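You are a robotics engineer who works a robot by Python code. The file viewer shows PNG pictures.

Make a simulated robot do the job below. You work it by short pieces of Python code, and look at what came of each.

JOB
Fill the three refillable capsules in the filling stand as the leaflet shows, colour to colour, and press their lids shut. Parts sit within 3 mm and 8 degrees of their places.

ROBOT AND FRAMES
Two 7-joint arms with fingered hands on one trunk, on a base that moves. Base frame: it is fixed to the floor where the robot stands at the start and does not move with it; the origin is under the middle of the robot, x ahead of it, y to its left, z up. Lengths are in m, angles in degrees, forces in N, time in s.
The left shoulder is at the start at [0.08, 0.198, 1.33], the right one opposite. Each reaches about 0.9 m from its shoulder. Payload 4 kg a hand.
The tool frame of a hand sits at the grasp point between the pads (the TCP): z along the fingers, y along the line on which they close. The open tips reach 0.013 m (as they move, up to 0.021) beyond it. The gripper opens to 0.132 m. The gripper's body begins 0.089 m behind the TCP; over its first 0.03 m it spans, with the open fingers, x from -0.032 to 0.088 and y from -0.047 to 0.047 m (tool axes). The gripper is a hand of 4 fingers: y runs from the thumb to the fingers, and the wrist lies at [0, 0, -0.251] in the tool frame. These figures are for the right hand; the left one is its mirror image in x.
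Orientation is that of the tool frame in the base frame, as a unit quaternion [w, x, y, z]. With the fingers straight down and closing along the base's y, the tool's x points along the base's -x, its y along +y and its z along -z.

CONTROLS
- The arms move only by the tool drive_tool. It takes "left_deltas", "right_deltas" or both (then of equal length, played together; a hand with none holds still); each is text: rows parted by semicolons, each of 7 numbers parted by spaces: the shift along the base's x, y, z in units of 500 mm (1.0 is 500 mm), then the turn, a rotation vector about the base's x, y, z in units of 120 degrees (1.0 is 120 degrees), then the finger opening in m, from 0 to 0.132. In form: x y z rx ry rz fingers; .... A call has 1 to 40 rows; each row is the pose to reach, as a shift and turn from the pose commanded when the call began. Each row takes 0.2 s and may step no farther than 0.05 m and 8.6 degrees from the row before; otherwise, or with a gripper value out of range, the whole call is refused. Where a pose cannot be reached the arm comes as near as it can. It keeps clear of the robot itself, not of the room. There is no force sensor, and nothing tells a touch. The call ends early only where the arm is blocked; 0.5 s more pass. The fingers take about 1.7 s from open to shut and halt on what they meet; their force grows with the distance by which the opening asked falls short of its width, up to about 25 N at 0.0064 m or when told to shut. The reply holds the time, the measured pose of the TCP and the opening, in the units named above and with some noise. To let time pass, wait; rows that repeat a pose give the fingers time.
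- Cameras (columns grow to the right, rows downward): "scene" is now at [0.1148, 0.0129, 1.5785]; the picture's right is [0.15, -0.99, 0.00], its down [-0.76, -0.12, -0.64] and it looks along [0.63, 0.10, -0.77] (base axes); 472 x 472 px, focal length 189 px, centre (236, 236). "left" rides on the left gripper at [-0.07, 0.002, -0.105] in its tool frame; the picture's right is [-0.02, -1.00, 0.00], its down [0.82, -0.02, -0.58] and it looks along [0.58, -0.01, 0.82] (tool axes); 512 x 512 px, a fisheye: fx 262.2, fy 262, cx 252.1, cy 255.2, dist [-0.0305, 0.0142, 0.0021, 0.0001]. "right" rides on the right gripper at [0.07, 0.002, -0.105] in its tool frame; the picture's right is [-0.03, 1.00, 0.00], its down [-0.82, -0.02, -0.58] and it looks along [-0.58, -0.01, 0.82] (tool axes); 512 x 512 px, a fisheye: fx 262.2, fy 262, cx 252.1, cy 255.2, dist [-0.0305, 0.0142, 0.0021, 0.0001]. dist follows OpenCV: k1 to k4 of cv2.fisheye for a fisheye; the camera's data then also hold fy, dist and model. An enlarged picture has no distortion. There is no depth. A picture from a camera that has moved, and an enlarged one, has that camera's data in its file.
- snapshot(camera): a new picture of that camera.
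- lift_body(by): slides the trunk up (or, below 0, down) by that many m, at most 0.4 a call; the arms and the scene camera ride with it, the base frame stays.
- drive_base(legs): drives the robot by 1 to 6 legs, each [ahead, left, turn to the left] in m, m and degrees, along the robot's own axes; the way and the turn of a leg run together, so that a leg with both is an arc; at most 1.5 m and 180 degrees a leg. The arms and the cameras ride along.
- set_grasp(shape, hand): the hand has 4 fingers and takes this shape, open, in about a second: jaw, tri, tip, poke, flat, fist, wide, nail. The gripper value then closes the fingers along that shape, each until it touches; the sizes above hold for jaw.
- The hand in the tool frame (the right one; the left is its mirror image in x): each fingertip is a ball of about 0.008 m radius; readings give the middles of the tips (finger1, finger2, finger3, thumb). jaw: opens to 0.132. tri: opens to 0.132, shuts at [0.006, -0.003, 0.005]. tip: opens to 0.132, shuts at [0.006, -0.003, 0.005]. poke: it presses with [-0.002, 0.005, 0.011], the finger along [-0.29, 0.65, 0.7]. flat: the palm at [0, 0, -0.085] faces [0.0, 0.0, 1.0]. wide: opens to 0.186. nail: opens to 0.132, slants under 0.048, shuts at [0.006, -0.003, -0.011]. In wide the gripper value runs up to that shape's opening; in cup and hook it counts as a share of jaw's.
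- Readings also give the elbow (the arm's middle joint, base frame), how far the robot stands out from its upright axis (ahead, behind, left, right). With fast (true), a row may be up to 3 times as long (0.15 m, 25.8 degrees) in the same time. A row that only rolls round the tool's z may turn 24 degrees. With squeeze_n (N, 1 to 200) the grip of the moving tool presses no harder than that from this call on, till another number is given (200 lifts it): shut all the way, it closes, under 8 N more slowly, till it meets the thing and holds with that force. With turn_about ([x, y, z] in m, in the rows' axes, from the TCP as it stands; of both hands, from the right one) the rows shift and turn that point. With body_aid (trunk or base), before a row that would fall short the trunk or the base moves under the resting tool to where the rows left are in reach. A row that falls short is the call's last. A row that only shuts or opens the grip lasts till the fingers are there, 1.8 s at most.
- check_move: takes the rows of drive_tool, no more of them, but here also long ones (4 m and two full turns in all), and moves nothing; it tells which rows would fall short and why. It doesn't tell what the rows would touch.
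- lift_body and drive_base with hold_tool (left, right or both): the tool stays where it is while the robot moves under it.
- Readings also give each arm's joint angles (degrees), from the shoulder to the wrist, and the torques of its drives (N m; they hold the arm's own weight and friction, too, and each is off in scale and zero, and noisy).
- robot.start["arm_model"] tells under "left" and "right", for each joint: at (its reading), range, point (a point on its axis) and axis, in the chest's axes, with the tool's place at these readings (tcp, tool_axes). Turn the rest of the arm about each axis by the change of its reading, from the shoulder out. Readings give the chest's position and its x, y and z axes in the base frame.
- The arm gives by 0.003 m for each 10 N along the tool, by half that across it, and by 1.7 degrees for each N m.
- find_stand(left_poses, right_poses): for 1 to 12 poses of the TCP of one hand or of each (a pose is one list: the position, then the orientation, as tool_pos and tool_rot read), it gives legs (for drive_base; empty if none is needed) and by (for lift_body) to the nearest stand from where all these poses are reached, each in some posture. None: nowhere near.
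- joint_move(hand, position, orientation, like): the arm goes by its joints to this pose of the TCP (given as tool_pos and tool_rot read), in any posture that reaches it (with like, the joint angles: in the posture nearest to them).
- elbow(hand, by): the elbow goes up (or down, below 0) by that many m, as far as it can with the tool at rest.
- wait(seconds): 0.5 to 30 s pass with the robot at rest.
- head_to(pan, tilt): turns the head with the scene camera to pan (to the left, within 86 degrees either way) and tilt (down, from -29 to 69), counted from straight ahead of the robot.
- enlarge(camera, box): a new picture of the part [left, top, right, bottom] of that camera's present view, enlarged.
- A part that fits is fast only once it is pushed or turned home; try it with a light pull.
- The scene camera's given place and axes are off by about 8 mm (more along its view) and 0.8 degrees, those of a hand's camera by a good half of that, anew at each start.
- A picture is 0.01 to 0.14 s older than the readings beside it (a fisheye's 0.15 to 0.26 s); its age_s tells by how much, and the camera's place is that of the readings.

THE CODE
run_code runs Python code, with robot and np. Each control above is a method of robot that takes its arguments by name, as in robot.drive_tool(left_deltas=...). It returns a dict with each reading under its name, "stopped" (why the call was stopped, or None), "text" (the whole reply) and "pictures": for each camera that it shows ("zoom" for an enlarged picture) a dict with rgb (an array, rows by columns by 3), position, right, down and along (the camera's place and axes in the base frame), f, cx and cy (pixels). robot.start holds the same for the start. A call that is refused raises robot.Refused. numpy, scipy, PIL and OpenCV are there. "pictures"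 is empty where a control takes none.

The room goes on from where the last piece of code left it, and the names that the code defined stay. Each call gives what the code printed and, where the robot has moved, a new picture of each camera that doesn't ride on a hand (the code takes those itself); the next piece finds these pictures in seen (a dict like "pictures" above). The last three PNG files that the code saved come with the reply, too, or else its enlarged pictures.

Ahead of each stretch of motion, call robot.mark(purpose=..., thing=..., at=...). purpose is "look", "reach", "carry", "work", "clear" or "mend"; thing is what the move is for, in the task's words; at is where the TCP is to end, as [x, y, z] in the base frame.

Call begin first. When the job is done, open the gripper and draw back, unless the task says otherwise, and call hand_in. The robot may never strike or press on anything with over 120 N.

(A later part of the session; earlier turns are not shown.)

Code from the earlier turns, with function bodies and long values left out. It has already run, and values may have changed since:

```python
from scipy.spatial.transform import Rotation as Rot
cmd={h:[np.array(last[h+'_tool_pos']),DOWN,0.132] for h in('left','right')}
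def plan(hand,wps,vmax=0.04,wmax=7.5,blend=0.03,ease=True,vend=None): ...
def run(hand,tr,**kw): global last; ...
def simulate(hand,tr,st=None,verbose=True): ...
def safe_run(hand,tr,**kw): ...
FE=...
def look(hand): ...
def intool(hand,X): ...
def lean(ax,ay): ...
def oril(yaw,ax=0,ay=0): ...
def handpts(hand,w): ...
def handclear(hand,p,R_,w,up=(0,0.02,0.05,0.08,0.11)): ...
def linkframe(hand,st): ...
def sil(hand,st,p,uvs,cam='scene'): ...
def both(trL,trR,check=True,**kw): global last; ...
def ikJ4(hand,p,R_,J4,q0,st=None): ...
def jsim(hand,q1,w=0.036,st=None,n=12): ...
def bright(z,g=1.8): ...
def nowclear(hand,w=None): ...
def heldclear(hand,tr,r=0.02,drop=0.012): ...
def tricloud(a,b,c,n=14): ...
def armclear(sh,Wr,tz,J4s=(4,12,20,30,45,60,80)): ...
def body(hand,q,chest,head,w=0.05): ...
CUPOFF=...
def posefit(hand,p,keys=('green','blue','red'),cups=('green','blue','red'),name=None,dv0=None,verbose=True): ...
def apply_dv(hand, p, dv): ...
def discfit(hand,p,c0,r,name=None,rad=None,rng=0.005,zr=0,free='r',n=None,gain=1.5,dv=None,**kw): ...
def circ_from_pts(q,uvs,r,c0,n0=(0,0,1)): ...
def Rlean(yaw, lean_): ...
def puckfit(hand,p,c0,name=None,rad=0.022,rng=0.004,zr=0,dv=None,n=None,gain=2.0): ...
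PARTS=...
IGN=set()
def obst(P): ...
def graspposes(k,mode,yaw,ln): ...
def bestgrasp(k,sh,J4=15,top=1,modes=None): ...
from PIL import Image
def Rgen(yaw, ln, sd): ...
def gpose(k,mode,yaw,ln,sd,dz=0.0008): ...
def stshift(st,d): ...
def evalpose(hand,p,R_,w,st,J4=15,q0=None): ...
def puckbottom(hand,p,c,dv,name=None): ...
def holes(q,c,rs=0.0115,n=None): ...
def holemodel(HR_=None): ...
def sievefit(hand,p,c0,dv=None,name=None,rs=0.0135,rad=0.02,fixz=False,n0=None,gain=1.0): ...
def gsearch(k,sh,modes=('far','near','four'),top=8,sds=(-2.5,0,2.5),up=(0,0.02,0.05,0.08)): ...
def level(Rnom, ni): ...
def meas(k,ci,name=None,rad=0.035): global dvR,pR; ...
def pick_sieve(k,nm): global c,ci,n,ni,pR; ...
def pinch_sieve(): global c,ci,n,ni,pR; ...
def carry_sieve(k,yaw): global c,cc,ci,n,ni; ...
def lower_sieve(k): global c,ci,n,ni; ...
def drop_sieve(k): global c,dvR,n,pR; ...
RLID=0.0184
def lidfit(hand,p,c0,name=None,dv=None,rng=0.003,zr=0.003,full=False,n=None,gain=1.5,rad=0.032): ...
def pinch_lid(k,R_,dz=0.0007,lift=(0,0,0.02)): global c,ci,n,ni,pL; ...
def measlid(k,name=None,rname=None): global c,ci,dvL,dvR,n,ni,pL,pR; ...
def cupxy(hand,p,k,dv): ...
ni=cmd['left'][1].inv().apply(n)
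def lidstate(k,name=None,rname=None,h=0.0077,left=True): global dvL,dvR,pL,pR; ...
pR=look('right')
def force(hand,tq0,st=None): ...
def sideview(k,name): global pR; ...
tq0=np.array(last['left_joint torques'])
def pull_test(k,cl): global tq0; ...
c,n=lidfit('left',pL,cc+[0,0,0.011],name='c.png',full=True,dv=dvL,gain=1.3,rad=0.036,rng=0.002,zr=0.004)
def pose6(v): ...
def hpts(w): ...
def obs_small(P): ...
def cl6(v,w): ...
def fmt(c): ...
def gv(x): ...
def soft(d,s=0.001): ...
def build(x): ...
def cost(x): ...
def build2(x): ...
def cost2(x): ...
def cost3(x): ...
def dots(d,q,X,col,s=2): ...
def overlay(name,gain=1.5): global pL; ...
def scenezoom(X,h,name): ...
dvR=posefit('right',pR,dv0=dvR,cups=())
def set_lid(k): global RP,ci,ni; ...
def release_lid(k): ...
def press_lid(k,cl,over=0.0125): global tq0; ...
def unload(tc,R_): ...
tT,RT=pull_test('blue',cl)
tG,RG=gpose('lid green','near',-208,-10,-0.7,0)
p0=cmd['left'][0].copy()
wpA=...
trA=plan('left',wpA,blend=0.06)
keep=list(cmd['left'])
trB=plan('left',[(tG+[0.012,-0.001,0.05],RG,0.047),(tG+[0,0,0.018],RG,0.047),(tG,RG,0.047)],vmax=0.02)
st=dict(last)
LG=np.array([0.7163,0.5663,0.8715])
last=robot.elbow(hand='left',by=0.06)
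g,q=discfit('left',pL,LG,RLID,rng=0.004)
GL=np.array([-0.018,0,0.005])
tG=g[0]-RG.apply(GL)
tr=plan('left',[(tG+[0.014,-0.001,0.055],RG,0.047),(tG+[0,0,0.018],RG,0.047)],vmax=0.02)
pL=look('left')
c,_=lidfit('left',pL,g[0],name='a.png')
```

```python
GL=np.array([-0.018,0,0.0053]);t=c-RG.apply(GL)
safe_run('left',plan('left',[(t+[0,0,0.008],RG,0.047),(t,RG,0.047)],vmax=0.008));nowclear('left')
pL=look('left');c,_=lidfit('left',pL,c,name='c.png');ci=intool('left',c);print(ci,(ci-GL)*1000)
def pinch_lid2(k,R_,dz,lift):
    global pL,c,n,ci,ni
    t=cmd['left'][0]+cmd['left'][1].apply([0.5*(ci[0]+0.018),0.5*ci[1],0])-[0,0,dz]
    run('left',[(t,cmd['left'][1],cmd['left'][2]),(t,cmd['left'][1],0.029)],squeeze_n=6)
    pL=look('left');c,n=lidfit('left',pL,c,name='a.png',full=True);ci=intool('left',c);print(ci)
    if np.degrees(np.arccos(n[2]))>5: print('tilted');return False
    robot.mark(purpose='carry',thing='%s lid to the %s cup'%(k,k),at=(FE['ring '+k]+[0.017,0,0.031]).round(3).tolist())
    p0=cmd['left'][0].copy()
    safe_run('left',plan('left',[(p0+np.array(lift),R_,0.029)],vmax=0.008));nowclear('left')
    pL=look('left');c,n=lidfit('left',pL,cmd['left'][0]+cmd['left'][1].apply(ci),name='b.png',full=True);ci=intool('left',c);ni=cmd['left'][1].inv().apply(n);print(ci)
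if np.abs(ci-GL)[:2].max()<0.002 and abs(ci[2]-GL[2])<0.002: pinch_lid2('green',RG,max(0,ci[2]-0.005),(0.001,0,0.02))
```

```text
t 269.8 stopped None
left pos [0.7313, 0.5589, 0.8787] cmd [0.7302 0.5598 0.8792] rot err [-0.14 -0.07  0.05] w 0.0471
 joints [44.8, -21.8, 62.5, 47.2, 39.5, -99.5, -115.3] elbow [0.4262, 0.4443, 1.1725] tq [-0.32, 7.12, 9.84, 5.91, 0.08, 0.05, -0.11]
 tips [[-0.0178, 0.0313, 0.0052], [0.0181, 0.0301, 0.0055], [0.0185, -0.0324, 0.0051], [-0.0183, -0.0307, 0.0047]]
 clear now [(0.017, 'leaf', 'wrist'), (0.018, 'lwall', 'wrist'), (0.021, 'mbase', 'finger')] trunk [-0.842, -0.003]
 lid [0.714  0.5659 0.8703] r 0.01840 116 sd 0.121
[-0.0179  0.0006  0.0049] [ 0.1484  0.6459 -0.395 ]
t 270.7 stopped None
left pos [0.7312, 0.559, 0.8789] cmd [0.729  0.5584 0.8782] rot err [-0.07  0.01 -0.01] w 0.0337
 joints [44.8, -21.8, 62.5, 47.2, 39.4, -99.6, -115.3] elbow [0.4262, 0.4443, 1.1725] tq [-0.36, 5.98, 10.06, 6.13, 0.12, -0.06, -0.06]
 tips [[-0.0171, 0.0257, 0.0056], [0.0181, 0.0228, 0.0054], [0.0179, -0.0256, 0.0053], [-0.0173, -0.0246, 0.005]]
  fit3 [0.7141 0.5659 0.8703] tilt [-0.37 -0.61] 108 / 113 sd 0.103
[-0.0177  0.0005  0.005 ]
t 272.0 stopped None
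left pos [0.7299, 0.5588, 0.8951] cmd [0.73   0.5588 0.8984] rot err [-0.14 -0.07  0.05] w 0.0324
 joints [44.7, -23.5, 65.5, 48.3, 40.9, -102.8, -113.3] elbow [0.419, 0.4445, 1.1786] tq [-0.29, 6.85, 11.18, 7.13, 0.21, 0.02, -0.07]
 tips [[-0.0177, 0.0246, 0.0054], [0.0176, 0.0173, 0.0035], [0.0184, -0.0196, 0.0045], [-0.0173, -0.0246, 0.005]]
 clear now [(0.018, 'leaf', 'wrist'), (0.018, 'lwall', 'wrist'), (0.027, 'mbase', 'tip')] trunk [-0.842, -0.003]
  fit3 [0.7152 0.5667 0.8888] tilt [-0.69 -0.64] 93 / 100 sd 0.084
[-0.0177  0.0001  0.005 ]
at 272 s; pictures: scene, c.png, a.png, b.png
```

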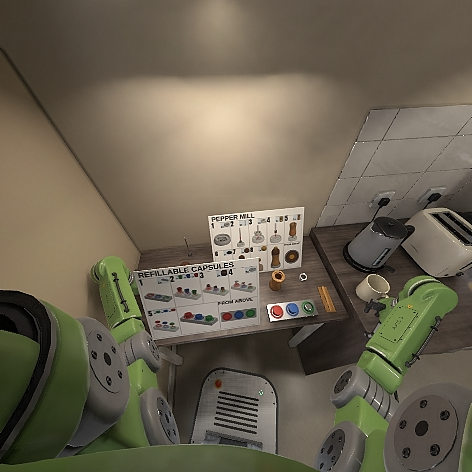

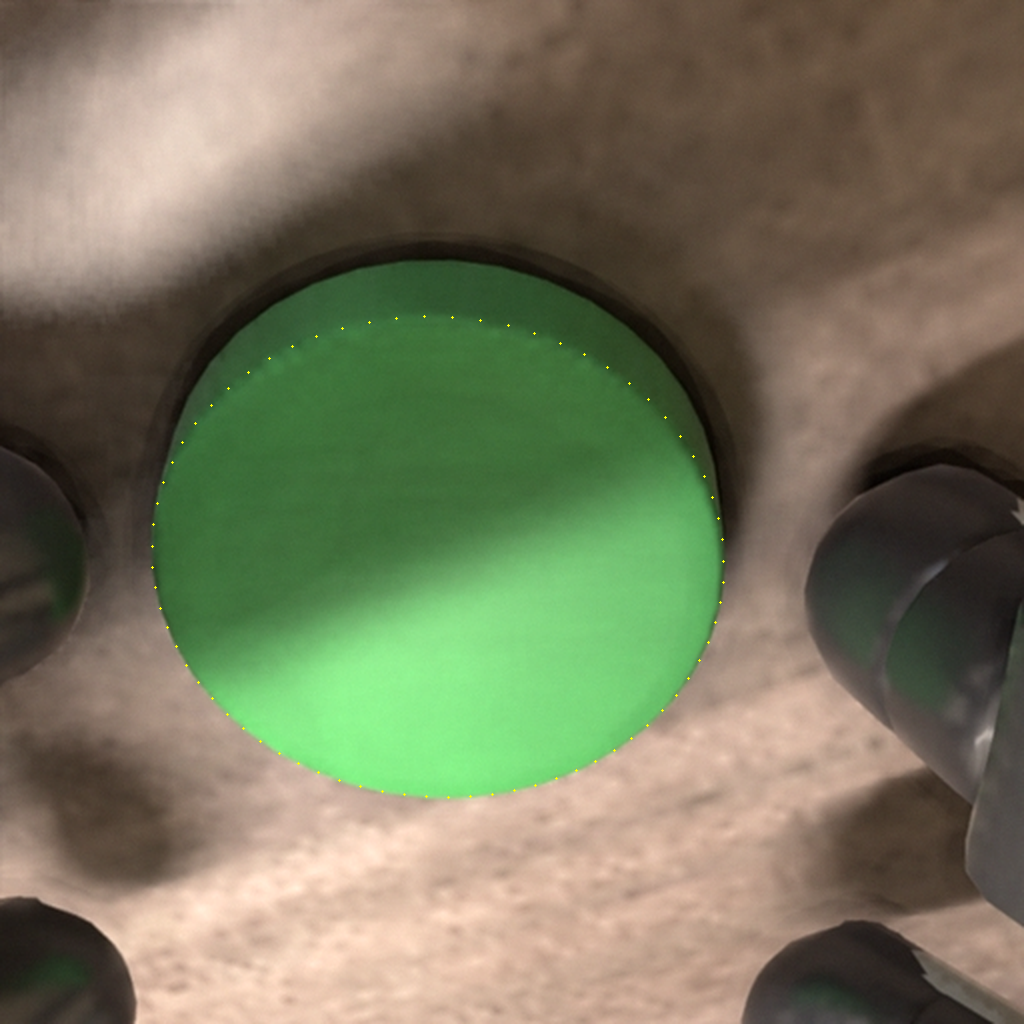

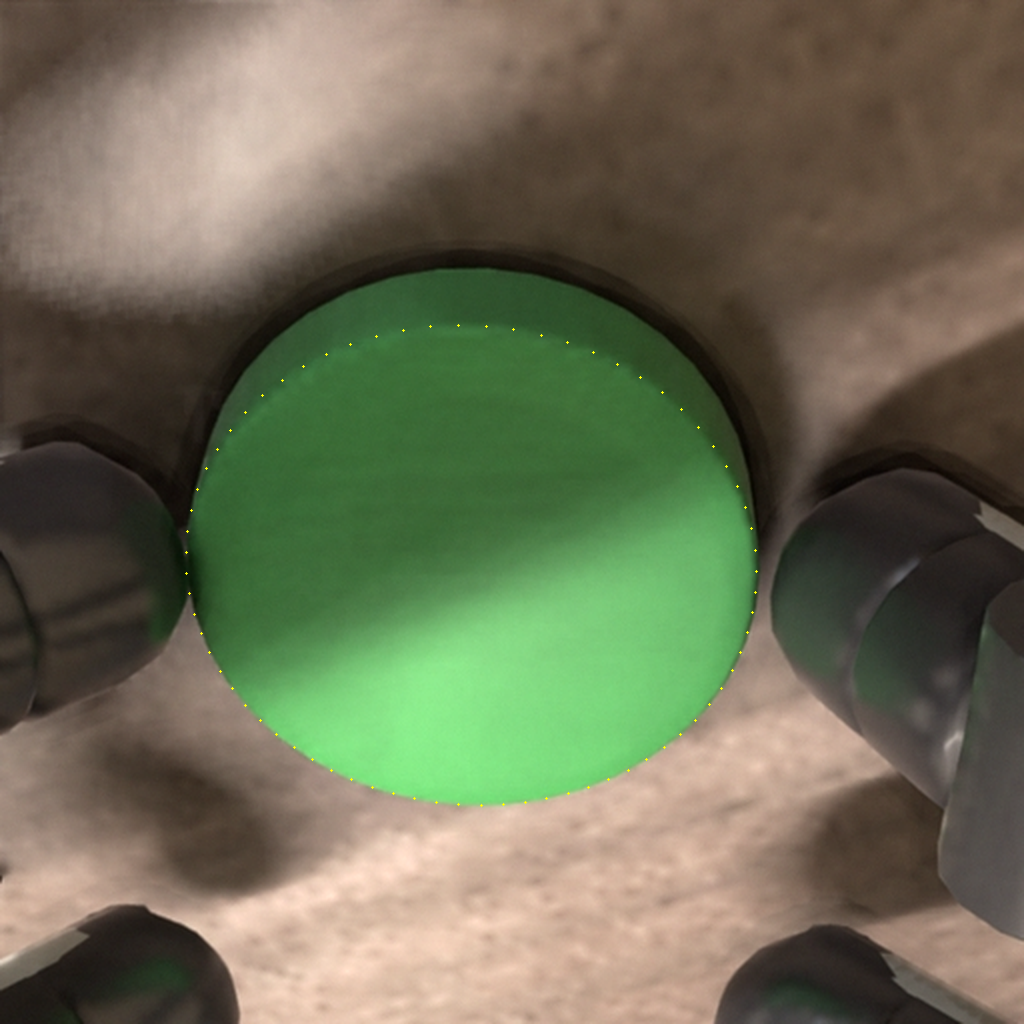

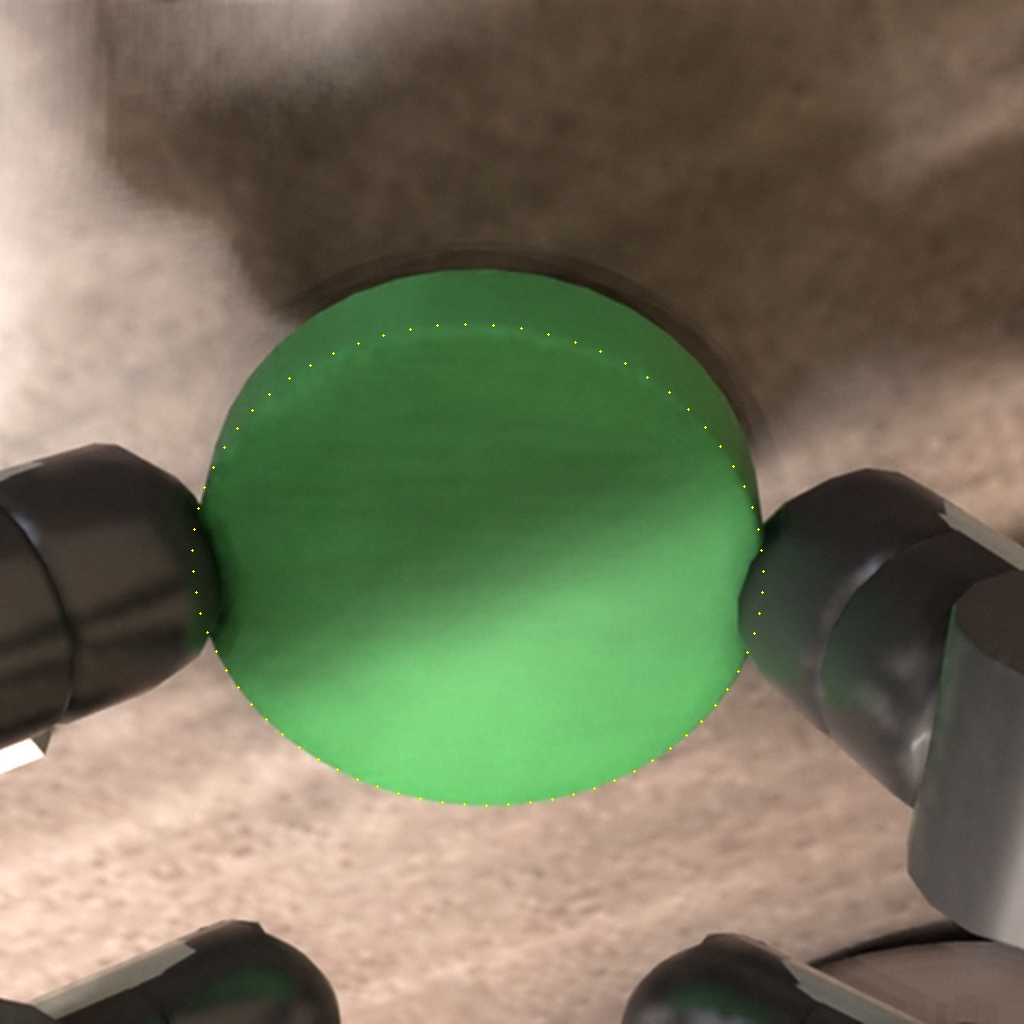

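```python
del PARTS['lid green'];IGN.clear();w=0.029
cc=FE['ring green']+CUPOFF['green'];RP=level(Rlean(-170,-10),ni);tP=cc+[0,0,0.021]-RP.apply(ci);print(tP)
tr=plan('left',[(tG+[0.014,-0.001,0.055],RG,w),((0.785,0.549,0.985),Rgen(-208,-8,-0.7),w)],vmax=0.025)
tr=tr[:-2]+[tr[-1]];keep=list(cmd['left']);cmd['left']=list(tr[-1])
tr+=plan('left',[((0.812,0.50,1.06),Rgen(-205,-5,0),w),((0.802,0.33,1.112),Rgen(-192,-2,0),w),((0.777,0.02,1.125),Rgen(-175,-3,0),w),((0.655,-0.095,1.06),RP,w),(tP+[0.003,0,0.05],RP,w),(tP,RP,w)],blend=0.06);cmd['left']=keep
print(len(tr));q=simulate('left',tr)
```

```text
[ 0.577  -0.1049  0.931 ]
32
0 [0.7336 0.559  0.906 ] [  44.  -23.   67.   48.   41. -104. -112.] 0.0 0.0 [(0.018, 'lwall', 'wrist'), (0.022, 'leaf', 'wrist')]
1 [0.7413 0.5586 0.9242] [  44.  -23.   69.   47.   43. -107. -110.] 0.0 0.0 [(0.019, 'lwall', 'wrist'), (0.029, 'leaf', 'fore')]
2 [0.7509 0.5571 0.9411] [  43.  -21.   71.   46.   44. -110. -107.] 0.0 0.0 [(0.021, 'lwall', 'wrist'), (0.033, 'leaf', 'neck')]
3 [0.7626 0.5544 0.9566] [  41.  -19.   72.   44.   44. -113. -104.] 0.0 0.0 [(0.024, 'lwall', 'wrist'), (0.038, 'leaf', 'neck')]
4 [0.7747 0.5515 0.972 ] [  40.  -16.   73.   42.   45. -115. -102.] 0.0 0.0 [(0.028, 'lwall', 'wrist'), (0.042, 'leaf', 'palm')]
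5 [0.785 0.549 0.985] [  39.  -14.   74.   40.   46. -117.  -99.] 0.0 0.0 [(0.031, 'lwall', 'wrist'), (0.044, 'leaf', 'palm')]
6 [0.7905 0.5391 1.0002] [  37.  -13.   76.   39.   46. -120.  -96.] 0.0 0.0 [(0.043, 'lwall', 'finger'), (0.044, 'leaf', 'palm')]
7 [0.8012 0.519  1.0303] [  34.  -12.   80.   36.   48. -124.  -88.] 0.0 0.0 [(0.038, 'leaf', 'cam'), (0.063, 'lwall', 'finger')]
8 [0.8081 0.4941 1.0546] [  30.  -11.   84.   33.   49. -128.  -81.] 0.0 0.0 [(0.037, 'leaf', 'cam'), (0.089, 'lwall', 'finger')]
9 [0.8097 0.4626 1.0712] [  25.  -11.   88.   31.   50. -131.  -72.] 0.0 0.0 [(0.047, 'leaf', 'cam'), (0.107, 'gusset', 'finger')]
10 [0.8077 0.4266 1.0824] [  20.  -12.   92.   29.   50. -132.  -64.] 0.0 0.0 [(0.056, 'leaf', 'cam'), (0.107, 'shaft', 'tip')]
11 [0.8056 0.3905 1.0935] [  15.  -12.   94.   26.   51. -134.  -55.] 0.0 0.0 [(0.066, 'leaf', 'cam'), (0.106, 'shaft', 'tip')]
12 [0.8033 0.3541 1.1033] [  11.  -10.   94.   26.   52. -137.  -45.] 0.0 0.0 [(0.075, 'leaf', 'cam'), (0.09, 'pep', 'finger')]
13 [0.8008 0.3172 1.1102] [   6.   -8.   94.   24.   53. -138.  -37.] 0.0 0.0 [(0.073, 'pep', 'tip'), (0.077, 'leaf', 'finger')]
14 [0.798  0.2799 1.114 ] [   1.   -6.   94.   22.   52. -137.  -31.] 0.0 0.0 [(0.068, 'pep', 'tip'), (0.077, 'leaf', 'finger')]
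15 [0.7949 0.2422 1.1157] [  -4.   -3.   92.   19.   51. -136.  -25.] 0.0 0.0 [(0.066, 'pep', 'tip'), (0.077, 'leaf', 'finger')]
16 [0.7919 0.2045 1.1173] [  -8.    2.   90.   17.   49. -135.  -19.] 0.0 0.0 [(0.07, 'pep', 'tip'), (0.072, 'gusset', 'tip')]
17 [0.7888 0.1668 1.1188] [ -12.    7.   87.   14.   48. -133.  -14.] 0.0 0.0 [(0.074, 'gusset', 'tip'), (0.074, 'pep', 'tip')]
18 [0.7858 0.129  1.1204] [ -16.   13.   82.   12.   47. -132.   -9.] 0.0 0.0 [(0.074, 'leaf', 'finger'), (0.077, 'pep', 'tip')]
19 [0.7828 0.0913 1.122 ] [ -20.   19.   76.   10.   45. -130.   -5.] 0.0 0.0 [(0.071, 'leaf', 'finger'), (0.08, 'pep', 'tip')]
20 [0.778  0.0546 1.1224] [ -23.   26.   69.    8.   43. -127.   -1.] 0.0 0.0 [(0.066, 'leaf', 'finger'), (0.083, 'pep', 'tip')]
21 [0.7664 0.022  1.1183] [ -27.   31.   64.    7.   41. -125.    3.] 0.0 0.0 [(0.059, 'leaf', 'finger'), (0.09, 'pep', 'tip')]
22 [ 0.7477 -0.0064  1.1093] [ -31.   31.   62.    8.   38. -122.    6.] 0.0 0.0 [(0.054, 'leaf', 'finger'), (0.101, 'pep', 'tip')]
23 [ 0.7228 -0.0311  1.0961] [ -35.   30.   61.    9.   35. -119.    9.] 0.0 0.0 [(0.062, 'leaf', 'finger'), (0.109, 'body', 'tip')]
24 [ 0.6971 -0.0553  1.0824] [ -39.   30.   60.    9.   32. -116.   13.] 0.0 0.0 [(0.082, 'leaf', 'finger'), (0.094, 'body', 'tip')]
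25 [ 0.6714 -0.0772  1.0672] [ -43.   30.   57.   10.   29. -113.   16.] 0.0 0.0 [(0.082, 'body', 'tip'), (0.101, 'leaf', 'finger')]
26 [ 0.6456 -0.092   1.0473] [ -46.   29.   55.   10.   27. -110.   19.] 0.0 0.0 [(0.07, 'body', 'tip'), (0.117, 'leaf', 'finger')]
27 [ 0.6196 -0.0996  1.0228] [ -49.   28.   54.   11.   25. -107.   21.] 0.0 0.0 [(0.059, 'body', 'tip'), (0.107, 'cups', 'tip')]
28 [ 0.5938 -0.103   0.9953] [ -52.   25.   52.   12.   23. -104.   22.] 0.0 0.0 [(0.06, 'body', 'tip'), (0.077, 'cups', 'tip')]
29 [ 0.5792 -0.1048  0.963 ] [-53.  26.  48.  12.  21. -99.  22.] 0.0 0.0 [(0.044, 'cups', 'tip'), (0.059, 'stand', 'tip')]
30 [ 0.5775 -0.1049  0.9404] [-53.  27.  43.  12.  19. -96.  21.] 0.0 0.0 [(0.022, 'cups', 'tip'), (0.036, 'stand', 'tip')]
31 [ 0.577  -0.1049  0.931 ] [-53.  28.  41.  12.  19. -94.  21.] 0.0 0.0 [(0.012, 'cups', 'tip'), (0.027, 'stand', 'tip')]
worst (0.012, 'cups', 'tip', 31)
at 272 s; pictures: none, as the robot has not moved
```

```python
safe_run('left',tr);nowclear('left')
measlid('green','a.png','b.png')
dvR=posefit('right',pR,dv0=dvR,cups=());cg=cupxy('right',pR,'green',dvR)
```

```text
t 279.5 stopped None
left pos [0.5775, -0.1045, 0.9316] cmd [ 0.577  -0.1049  0.931 ] rot err [ 0.05 -0.25 -0.12] w 0.0308
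 joints [-53.5, 24.4, 42.7, 18.7, 20.7, -99.2, 22.5] elbow [0.4337, 0.1853, 1.2392] tq [-0.12, 15.05, 12.08, 7.0, -0.14, -0.1, -0.11]
 tips [[-0.0177, 0.0246, 0.0054], [0.0177, 0.0174, 0.0043], [0.0184, -0.0196, 0.0045], [-0.0173, -0.0246, 0.005]]
 clear now [(0.013, 'cups', 'tip'), (0.027, 'stand', 'tip'), (0.064, 'body', 'finger')] trunk [-0.842, -0.003]
 pose dv [ 0.96  0.22  0.06 -0.27  0.05 -0.01] [('green', 'ring out', 63), ('green', 'ring in', 17), ('blue', 'ring out', 75), ('blue', 'ring in', 20), ('red', 'ring out', 100), ('red', 'ring in', 32)] inl 1.0 sd 0.07
  fit3 [ 0.561  -0.1067  0.9229] tilt [0.36 2.28] 93 / 99 sd 0.078
 in tool [-0.0171 -0.0001  0.0057] off [ 0.33  1.36 20.85]
 pose dv [ 0.97  1.26  0.   -0.04  0.01  0.01] [('green', 'ring out', 85), ('green', 'ring in', 43), ('blue', 'ring out', 54), ('blue', 'ring in', 17), ('red', 'ring out', 55), ('red', 'ring in', 29)] inl 1.0 sd 0.051
 cup [ 0.5609 -0.1082  0.902 ] r 0.01519 73 sd 0.103
   cup moved [ 0.23 -0.05  0.  ]
at 280 s; pictures: scene, a.png, b.png
```

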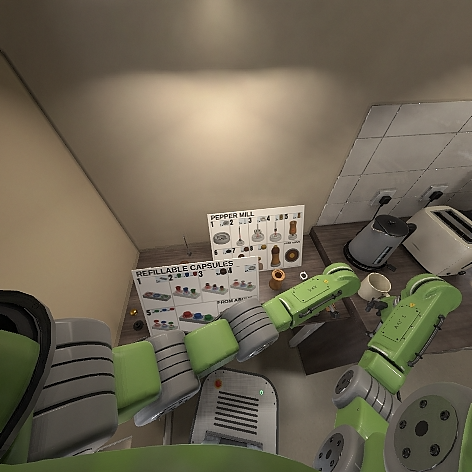

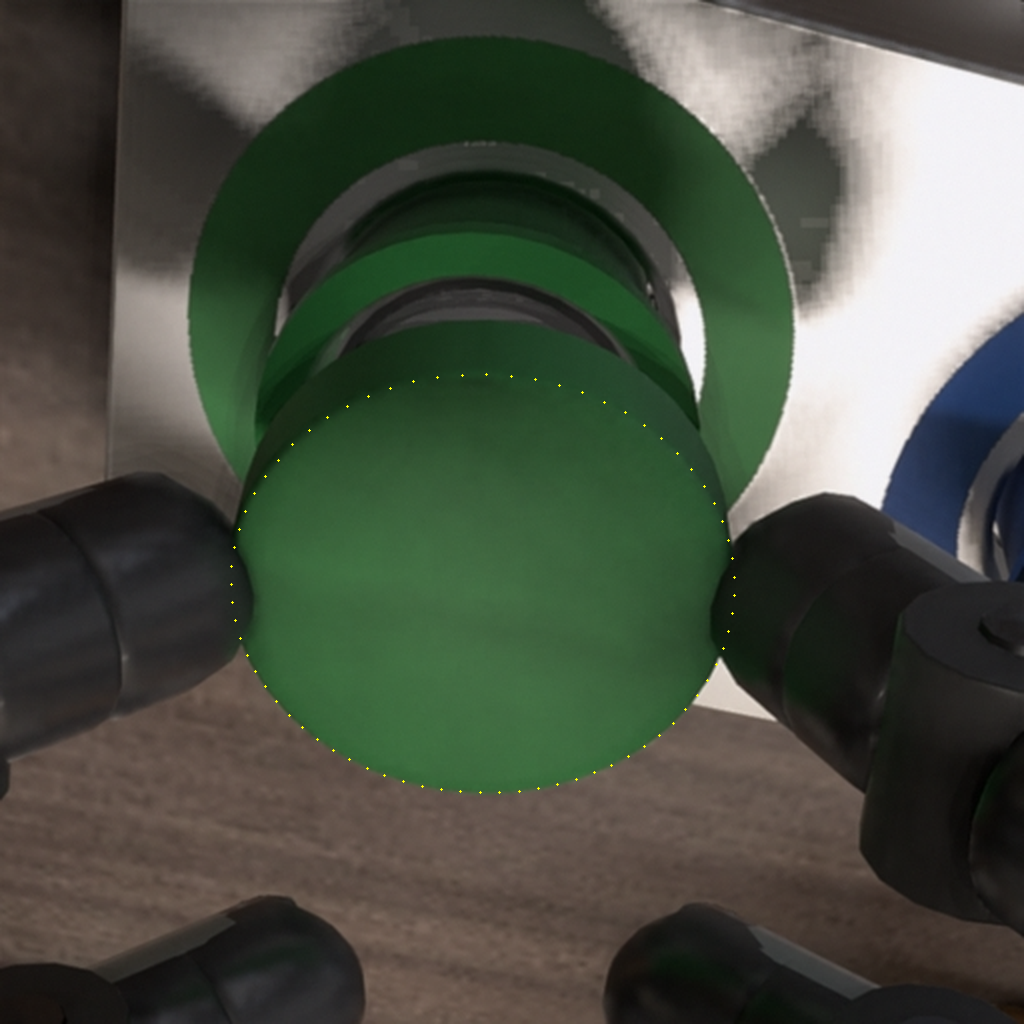

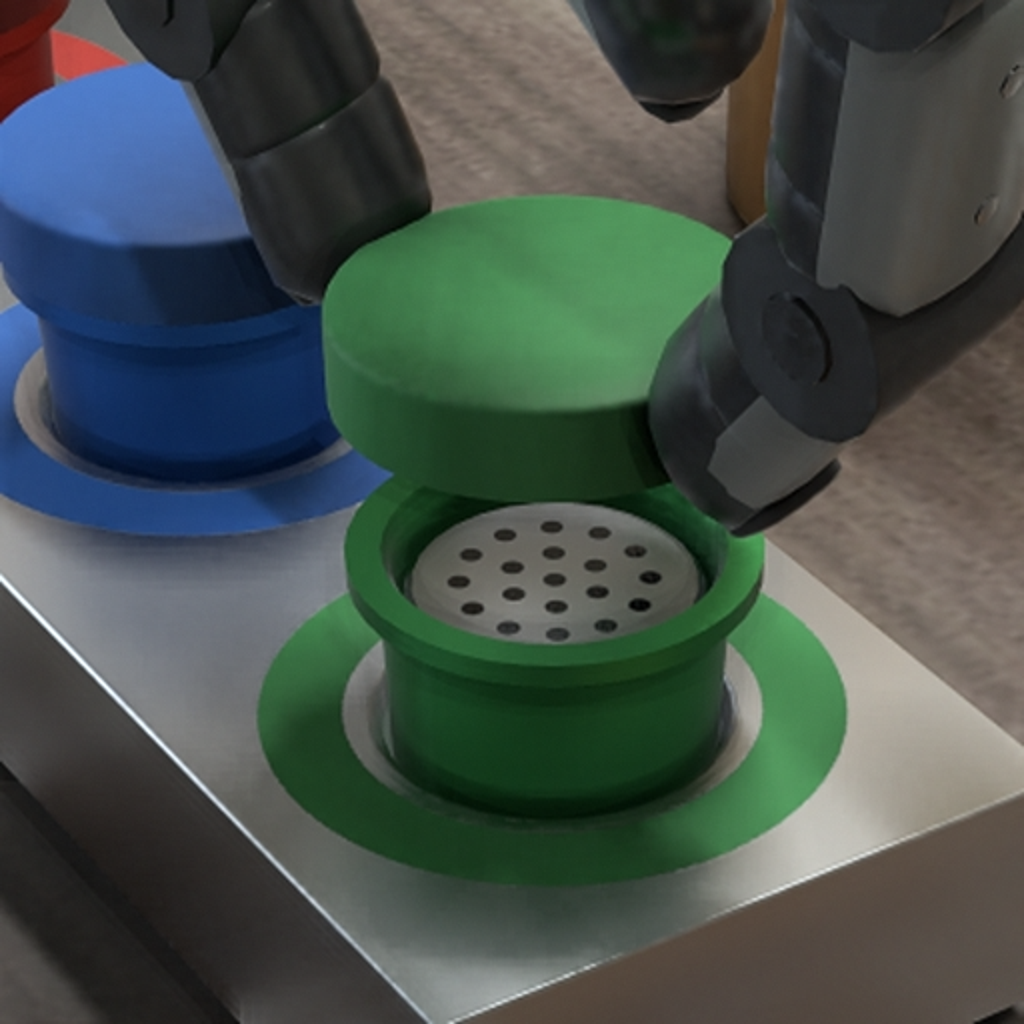

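```python
CUPOFF['green']=CUPOFF['green']+[0.0002,0,0];cc=FE['ring green']+CUPOFF['green']
set_lid('green')
```

```text
[-0.1805 -1.6989 -7.145 ]
t 281.1 stopped None
left pos [0.5778, -0.107, 0.9243] cmd [ 0.5764 -0.1055  0.9242] rot err [-0.22  0.07  0.02] w 0.0308
 joints [-54.0, 29.9, 37.2, 16.0, 19.3, -98.0, 22.7] elbow [0.4364, 0.1688, 1.2441] tq [-0.17, 15.63, 11.69, 6.56, -0.15, -0.19, -0.1]
 tips [[-0.0177, 0.0246, 0.0054], [0.0177, 0.0174, 0.0043], [0.0184, -0.0196, 0.0045], [-0.0173, -0.0246, 0.005]]
 pose dv [-1.39  0.24 -0.75 -0.16  0.04 -0.04] [('green', 'ring out', 67), ('blue', 'ring out', 68), ('blue', 'ring in', 16), ('red', 'ring out', 80), ('red', 'ring in', 25)] inl 1.0 sd 0.065
  fit3 [ 0.5615 -0.109   0.9145] tilt [0.19 0.41] 91 / 100 sd 0.074
 in tool [-0.017  -0.      0.0057] off [ 0.55 -0.94 12.52]
t 282.4 stopped None
left pos [0.5775, -0.1073, 0.9185] cmd [ 0.5765 -0.1056  0.917 ] rot err [0.18 0.03 0.  ] w 0.0308
 joints [-54.0, 30.5, 35.8, 15.9, 18.8, -96.9, 22.4] elbow [0.4346, 0.1682, 1.246] tq [-0.32, 15.43, 11.93, 6.67, -0.15, -0.09, -0.13]
 tips [[-0.0177, 0.0246, 0.0054], [0.0177, 0.0174, 0.0043], [0.0184, -0.0196, 0.0045], [-0.0173, -0.0246, 0.005]]
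 pose dv [-0.17 -0.27  0.34 -0.23 -0.01 -0.01] [('green', 'ring out', 64), ('blue', 'ring out', 65), ('blue', 'ring in', 16), ('red', 'ring out', 66), ('red', 'ring in', 31)] inl 1.0 sd 0.049
  fit3 [ 0.5615 -0.1091  0.9103] tilt [0.27 0.4 ] 86 / 95 sd 0.095
 in tool [-0.0171 -0.0001  0.0056] off [ 0.58 -0.98  8.3 ]
at 282 s; pictures: scene, a.png, b.png
```

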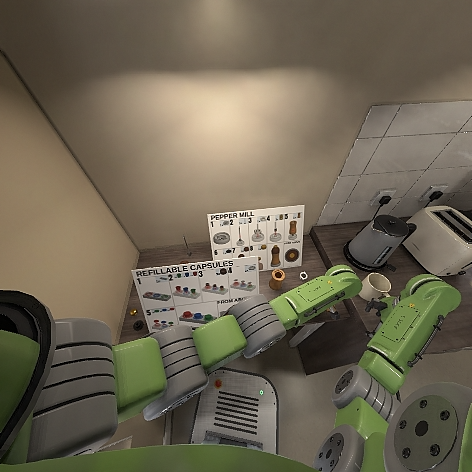

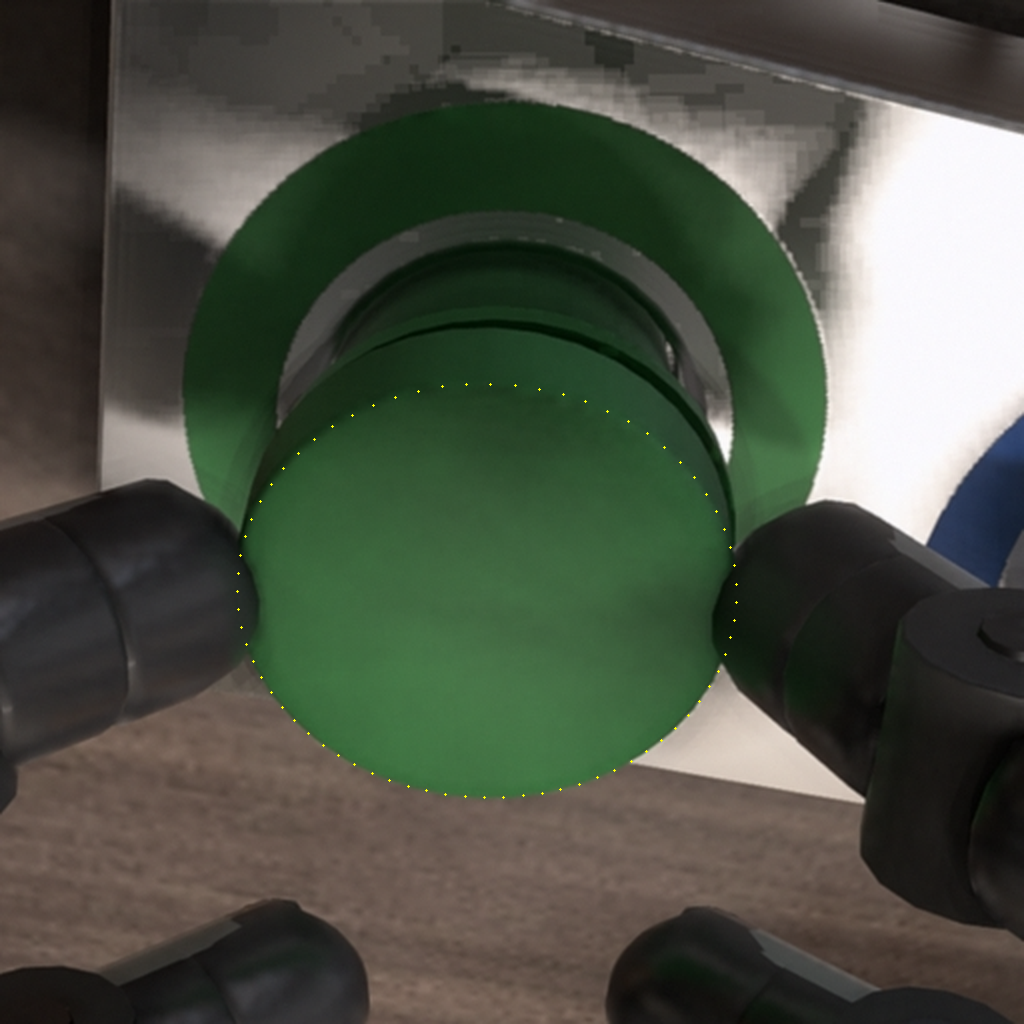

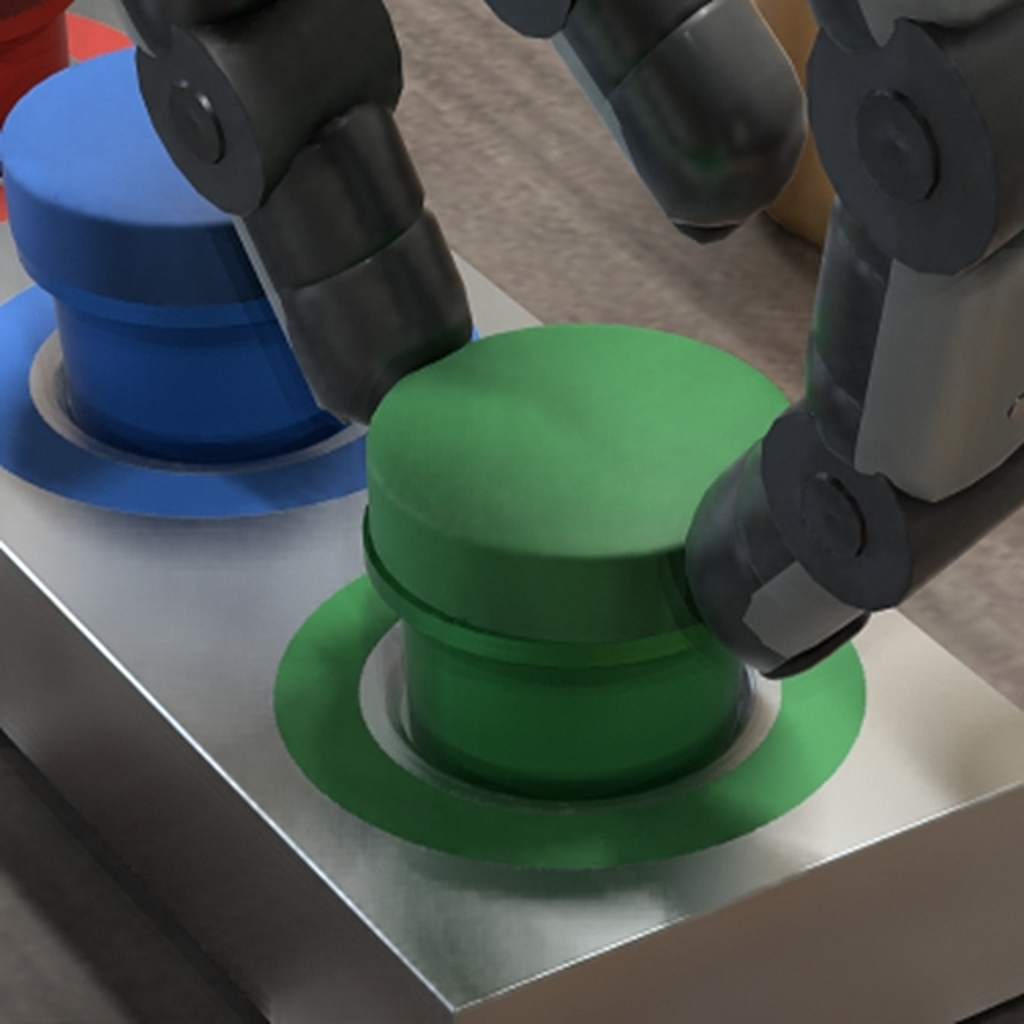

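```python
p0=cmd['left'][0].copy();R_=cmd['left'][1]
run('left',[(p0+[-0.0005,0.001,0],R_,0.029),(p0+[-0.0005,0.001,-0.0006],R_,0.029),(p0+[-0.0005,0.001,-0.0016],R_,0.029)])
measlid('green','a.png','b.png')
```

```text
t 283.1 stopped None
left pos [0.5784, -0.1055, 0.9173] cmd [ 0.5765 -0.1054  0.9174] rot err [ 0.08 -0.01  0.01] w 0.0312
 joints [-53.9, 30.1, 36.1, 16.0, 18.9, -96.9, 22.3] elbow [0.436, 0.1716, 1.2428] tq [0.11, 15.59, 10.75, 5.81, -0.16, -0.01, -0.15]
 tips [[-0.0177, 0.0246, 0.0054], [0.0177, 0.0174, 0.0043], [0.0184, -0.0196, 0.0045], [-0.0173, -0.0246, 0.005]]
 pose dv [-0.93 -0.43 -0.19 -0.19 -0.   -0.1 ] [('green', 'ring out', 54), ('blue', 'ring out', 64), ('blue', 'ring in', 17), ('red', 'ring out', 57), ('red', 'ring in', 30)] inl 1.0 sd 0.056
  fit3 [ 0.5604 -0.1072  0.9096] tilt [0.24 0.75] 90 / 107 sd 0.088
 in tool [-0.017   0.      0.0051] off [-0.51  0.9   7.54]
at 283 s; pictures: scene, a.png, b.png
```

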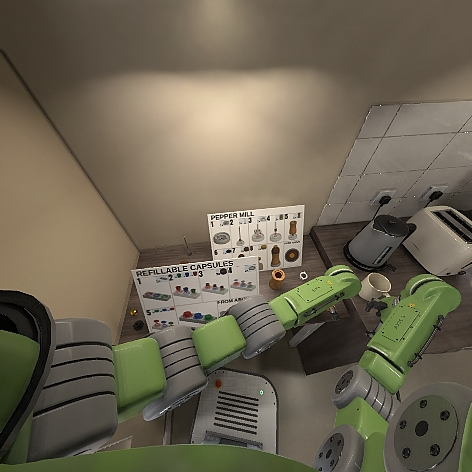

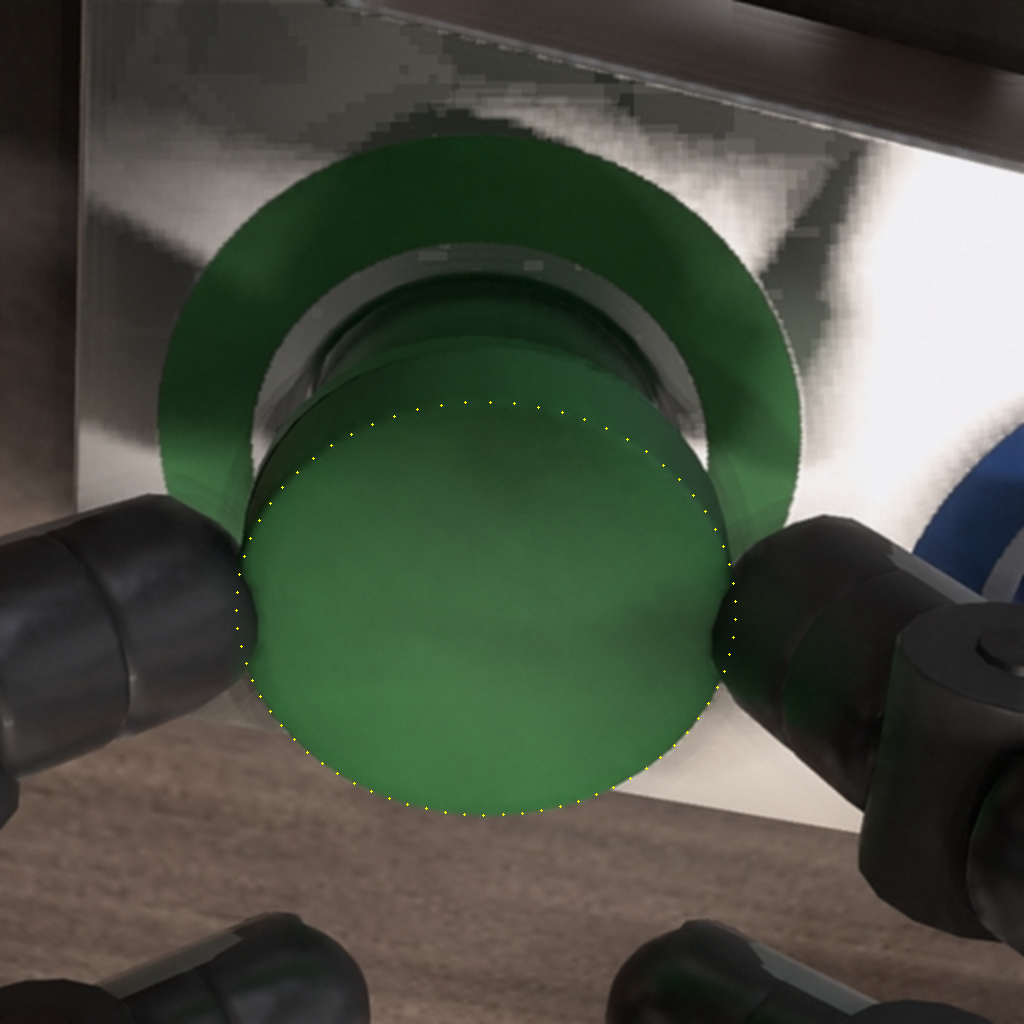

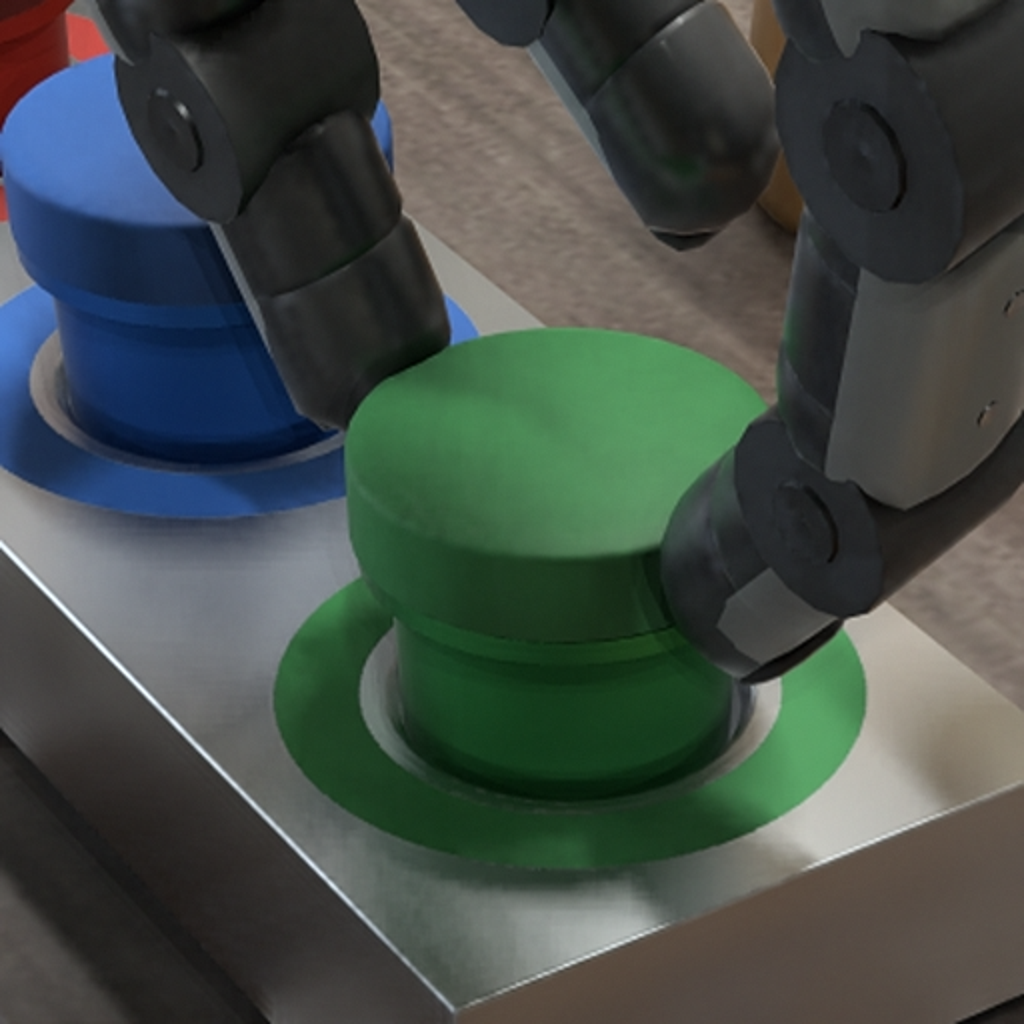

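```python
cl=release_lid('green')
sideview('green','b.png')
nowclear('left')
R_=cmd['left'][1]
print(R_.apply([-0.018,0,0.005]),R_.apply([0.018,0,0.005]))
for k_ in last: 
    if 'left' in k_ and ('tip' in k_ or 'finger' in k_): print(k_,last[k_])
```

```text
t 285.1 stopped None
left pos [0.577, -0.1053, 0.917] cmd [ 0.576  -0.1045  0.9177] rot err [ 0.17 -0.06  0.04] w 0.0526
 joints [-53.9, 29.9, 36.2, 16.1, 18.8, -96.9, 22.3] elbow [0.4335, 0.1701, 1.2445] tq [-0.3, 15.89, 11.68, 6.41, -0.17, -0.11, -0.11]
 tips [[-0.0182, 0.0346, 0.0056], [0.0175, 0.0345, 0.0046], [0.0176, -0.0354, 0.0051], [-0.0179, -0.0337, 0.0051]]
  fit3 [ 0.5608 -0.107   0.9098] tilt [0.31 1.03] 108 / 113 sd 0.089
 L: lid off [-0.1   1.12  7.82]
 clear now [(0.007, 'cups', 'tip'), (0.013, 'stand', 'tip'), (0.062, 'body', 'finger')] trunk [-0.832, 0.008]
[-0.0165 -0.0029 -0.0082] [ 0.0183  0.0032 -0.0016]
left_fingertips [[-0.0182, 0.0346, 0.0056], [0.0175, 0.0345, 0.0046], [0.0176, -0.0354, 0.0051], [-0.0179, -0.0337, 0.0051]]
at 285 s; pictures: scene, a.png, b.png
```

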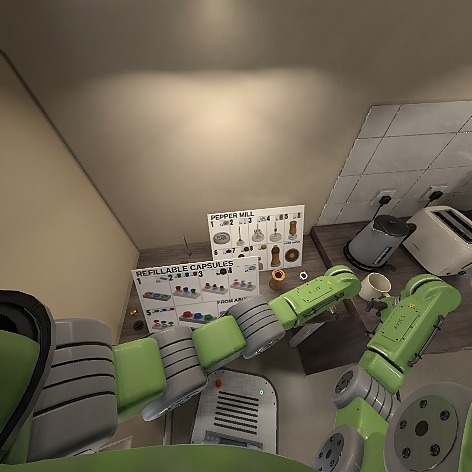

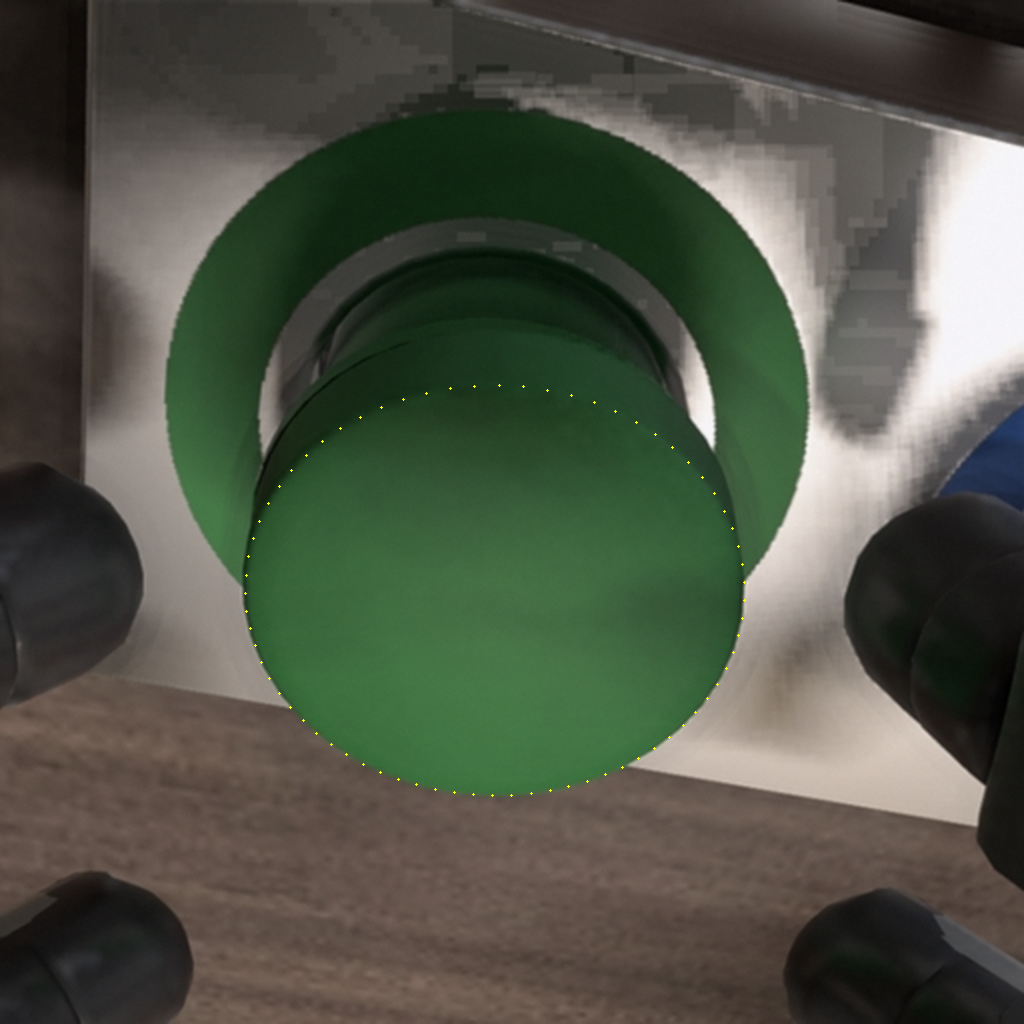

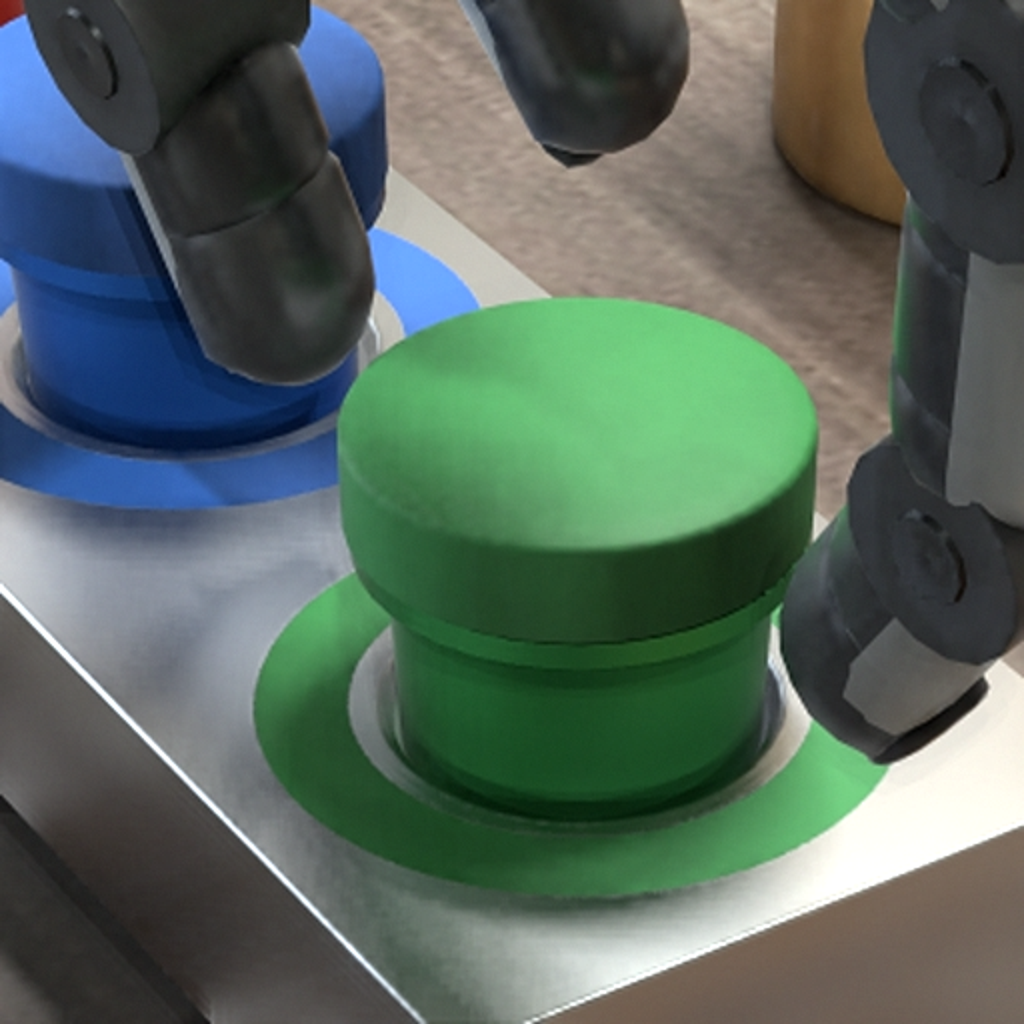

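```python
def press_lid2(k,cl,sx=-0.018,over=0.0125):
    global tq0
    cc=FE['ring '+k]+CUPOFF[k];R_=cmd['left'][1];top=np.r_[cl[:2],cc[2]+0.0077]
    bias=np.array(last['left_tool_pos'])-cmd['left'][0];bias[2]=0
    tc=top+[0,0,0.0103]-R_.apply([sx,0.0005,0.006])-0.6*bias
    up=tc+[0,0,0.005];p0=cmd['left'][0].copy()
    print('tc',tc,'p0',p0)
    safe_run('left',[(p0+(up-p0)*0.4,R_,0.054),(p0+(up-p0)*0.85,R_,0.054),(up,R_,0.052),(up,R_,0.0)],squeeze_n=25)
    tq0=np.array(last['left_joint torques'])
    sideview(k,'a.png')
    return tc,R_
tc,R_=press_lid2('green',cl)
tp=np.array(last['left_fingertips']);Rm=Rot.from_quat(np.roll(last['left_tool_rot'],-1))
W=np.array(last['left_tool_pos'])+Rm.apply(tp)
print((W-cl)*1000, ((W[0]+W[3])/2-cl)*1000)
```

```text
tc [ 0.5768 -0.1031  0.9292] p0 [ 0.5765 -0.1044  0.9167]
t 288.4 stopped None
left pos [0.5779, -0.1046, 0.9331] cmd [ 0.5768 -0.1031  0.9342] rot err [ 0.2  -0.06  0.03] w 0.0002
 joints [-53.9, 27.9, 40.6, 16.3, 20.4, -100.2, 23.3] elbow [0.4327, 0.1742, 1.2463] tq [-0.31, 15.59, 11.82, 6.56, -0.17, -0.13, -0.11]
 tips [[-0.0181, 0.0052, 0.0052], [0.0181, 0.0063, 0.0057], [0.0178, -0.0053, 0.0059], [-0.0178, -0.005, 0.0046]]
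[[ 1.409  -5.629  14.804 ]
 [36.7408 -0.5791 20.9739]
 [34.4881 10.8034 20.7456]
 [-0.1663  4.4489 15.4697]] [ 0.6214 -0.5901 15.1369]
at 288 s; pictures: scene, a.png
```

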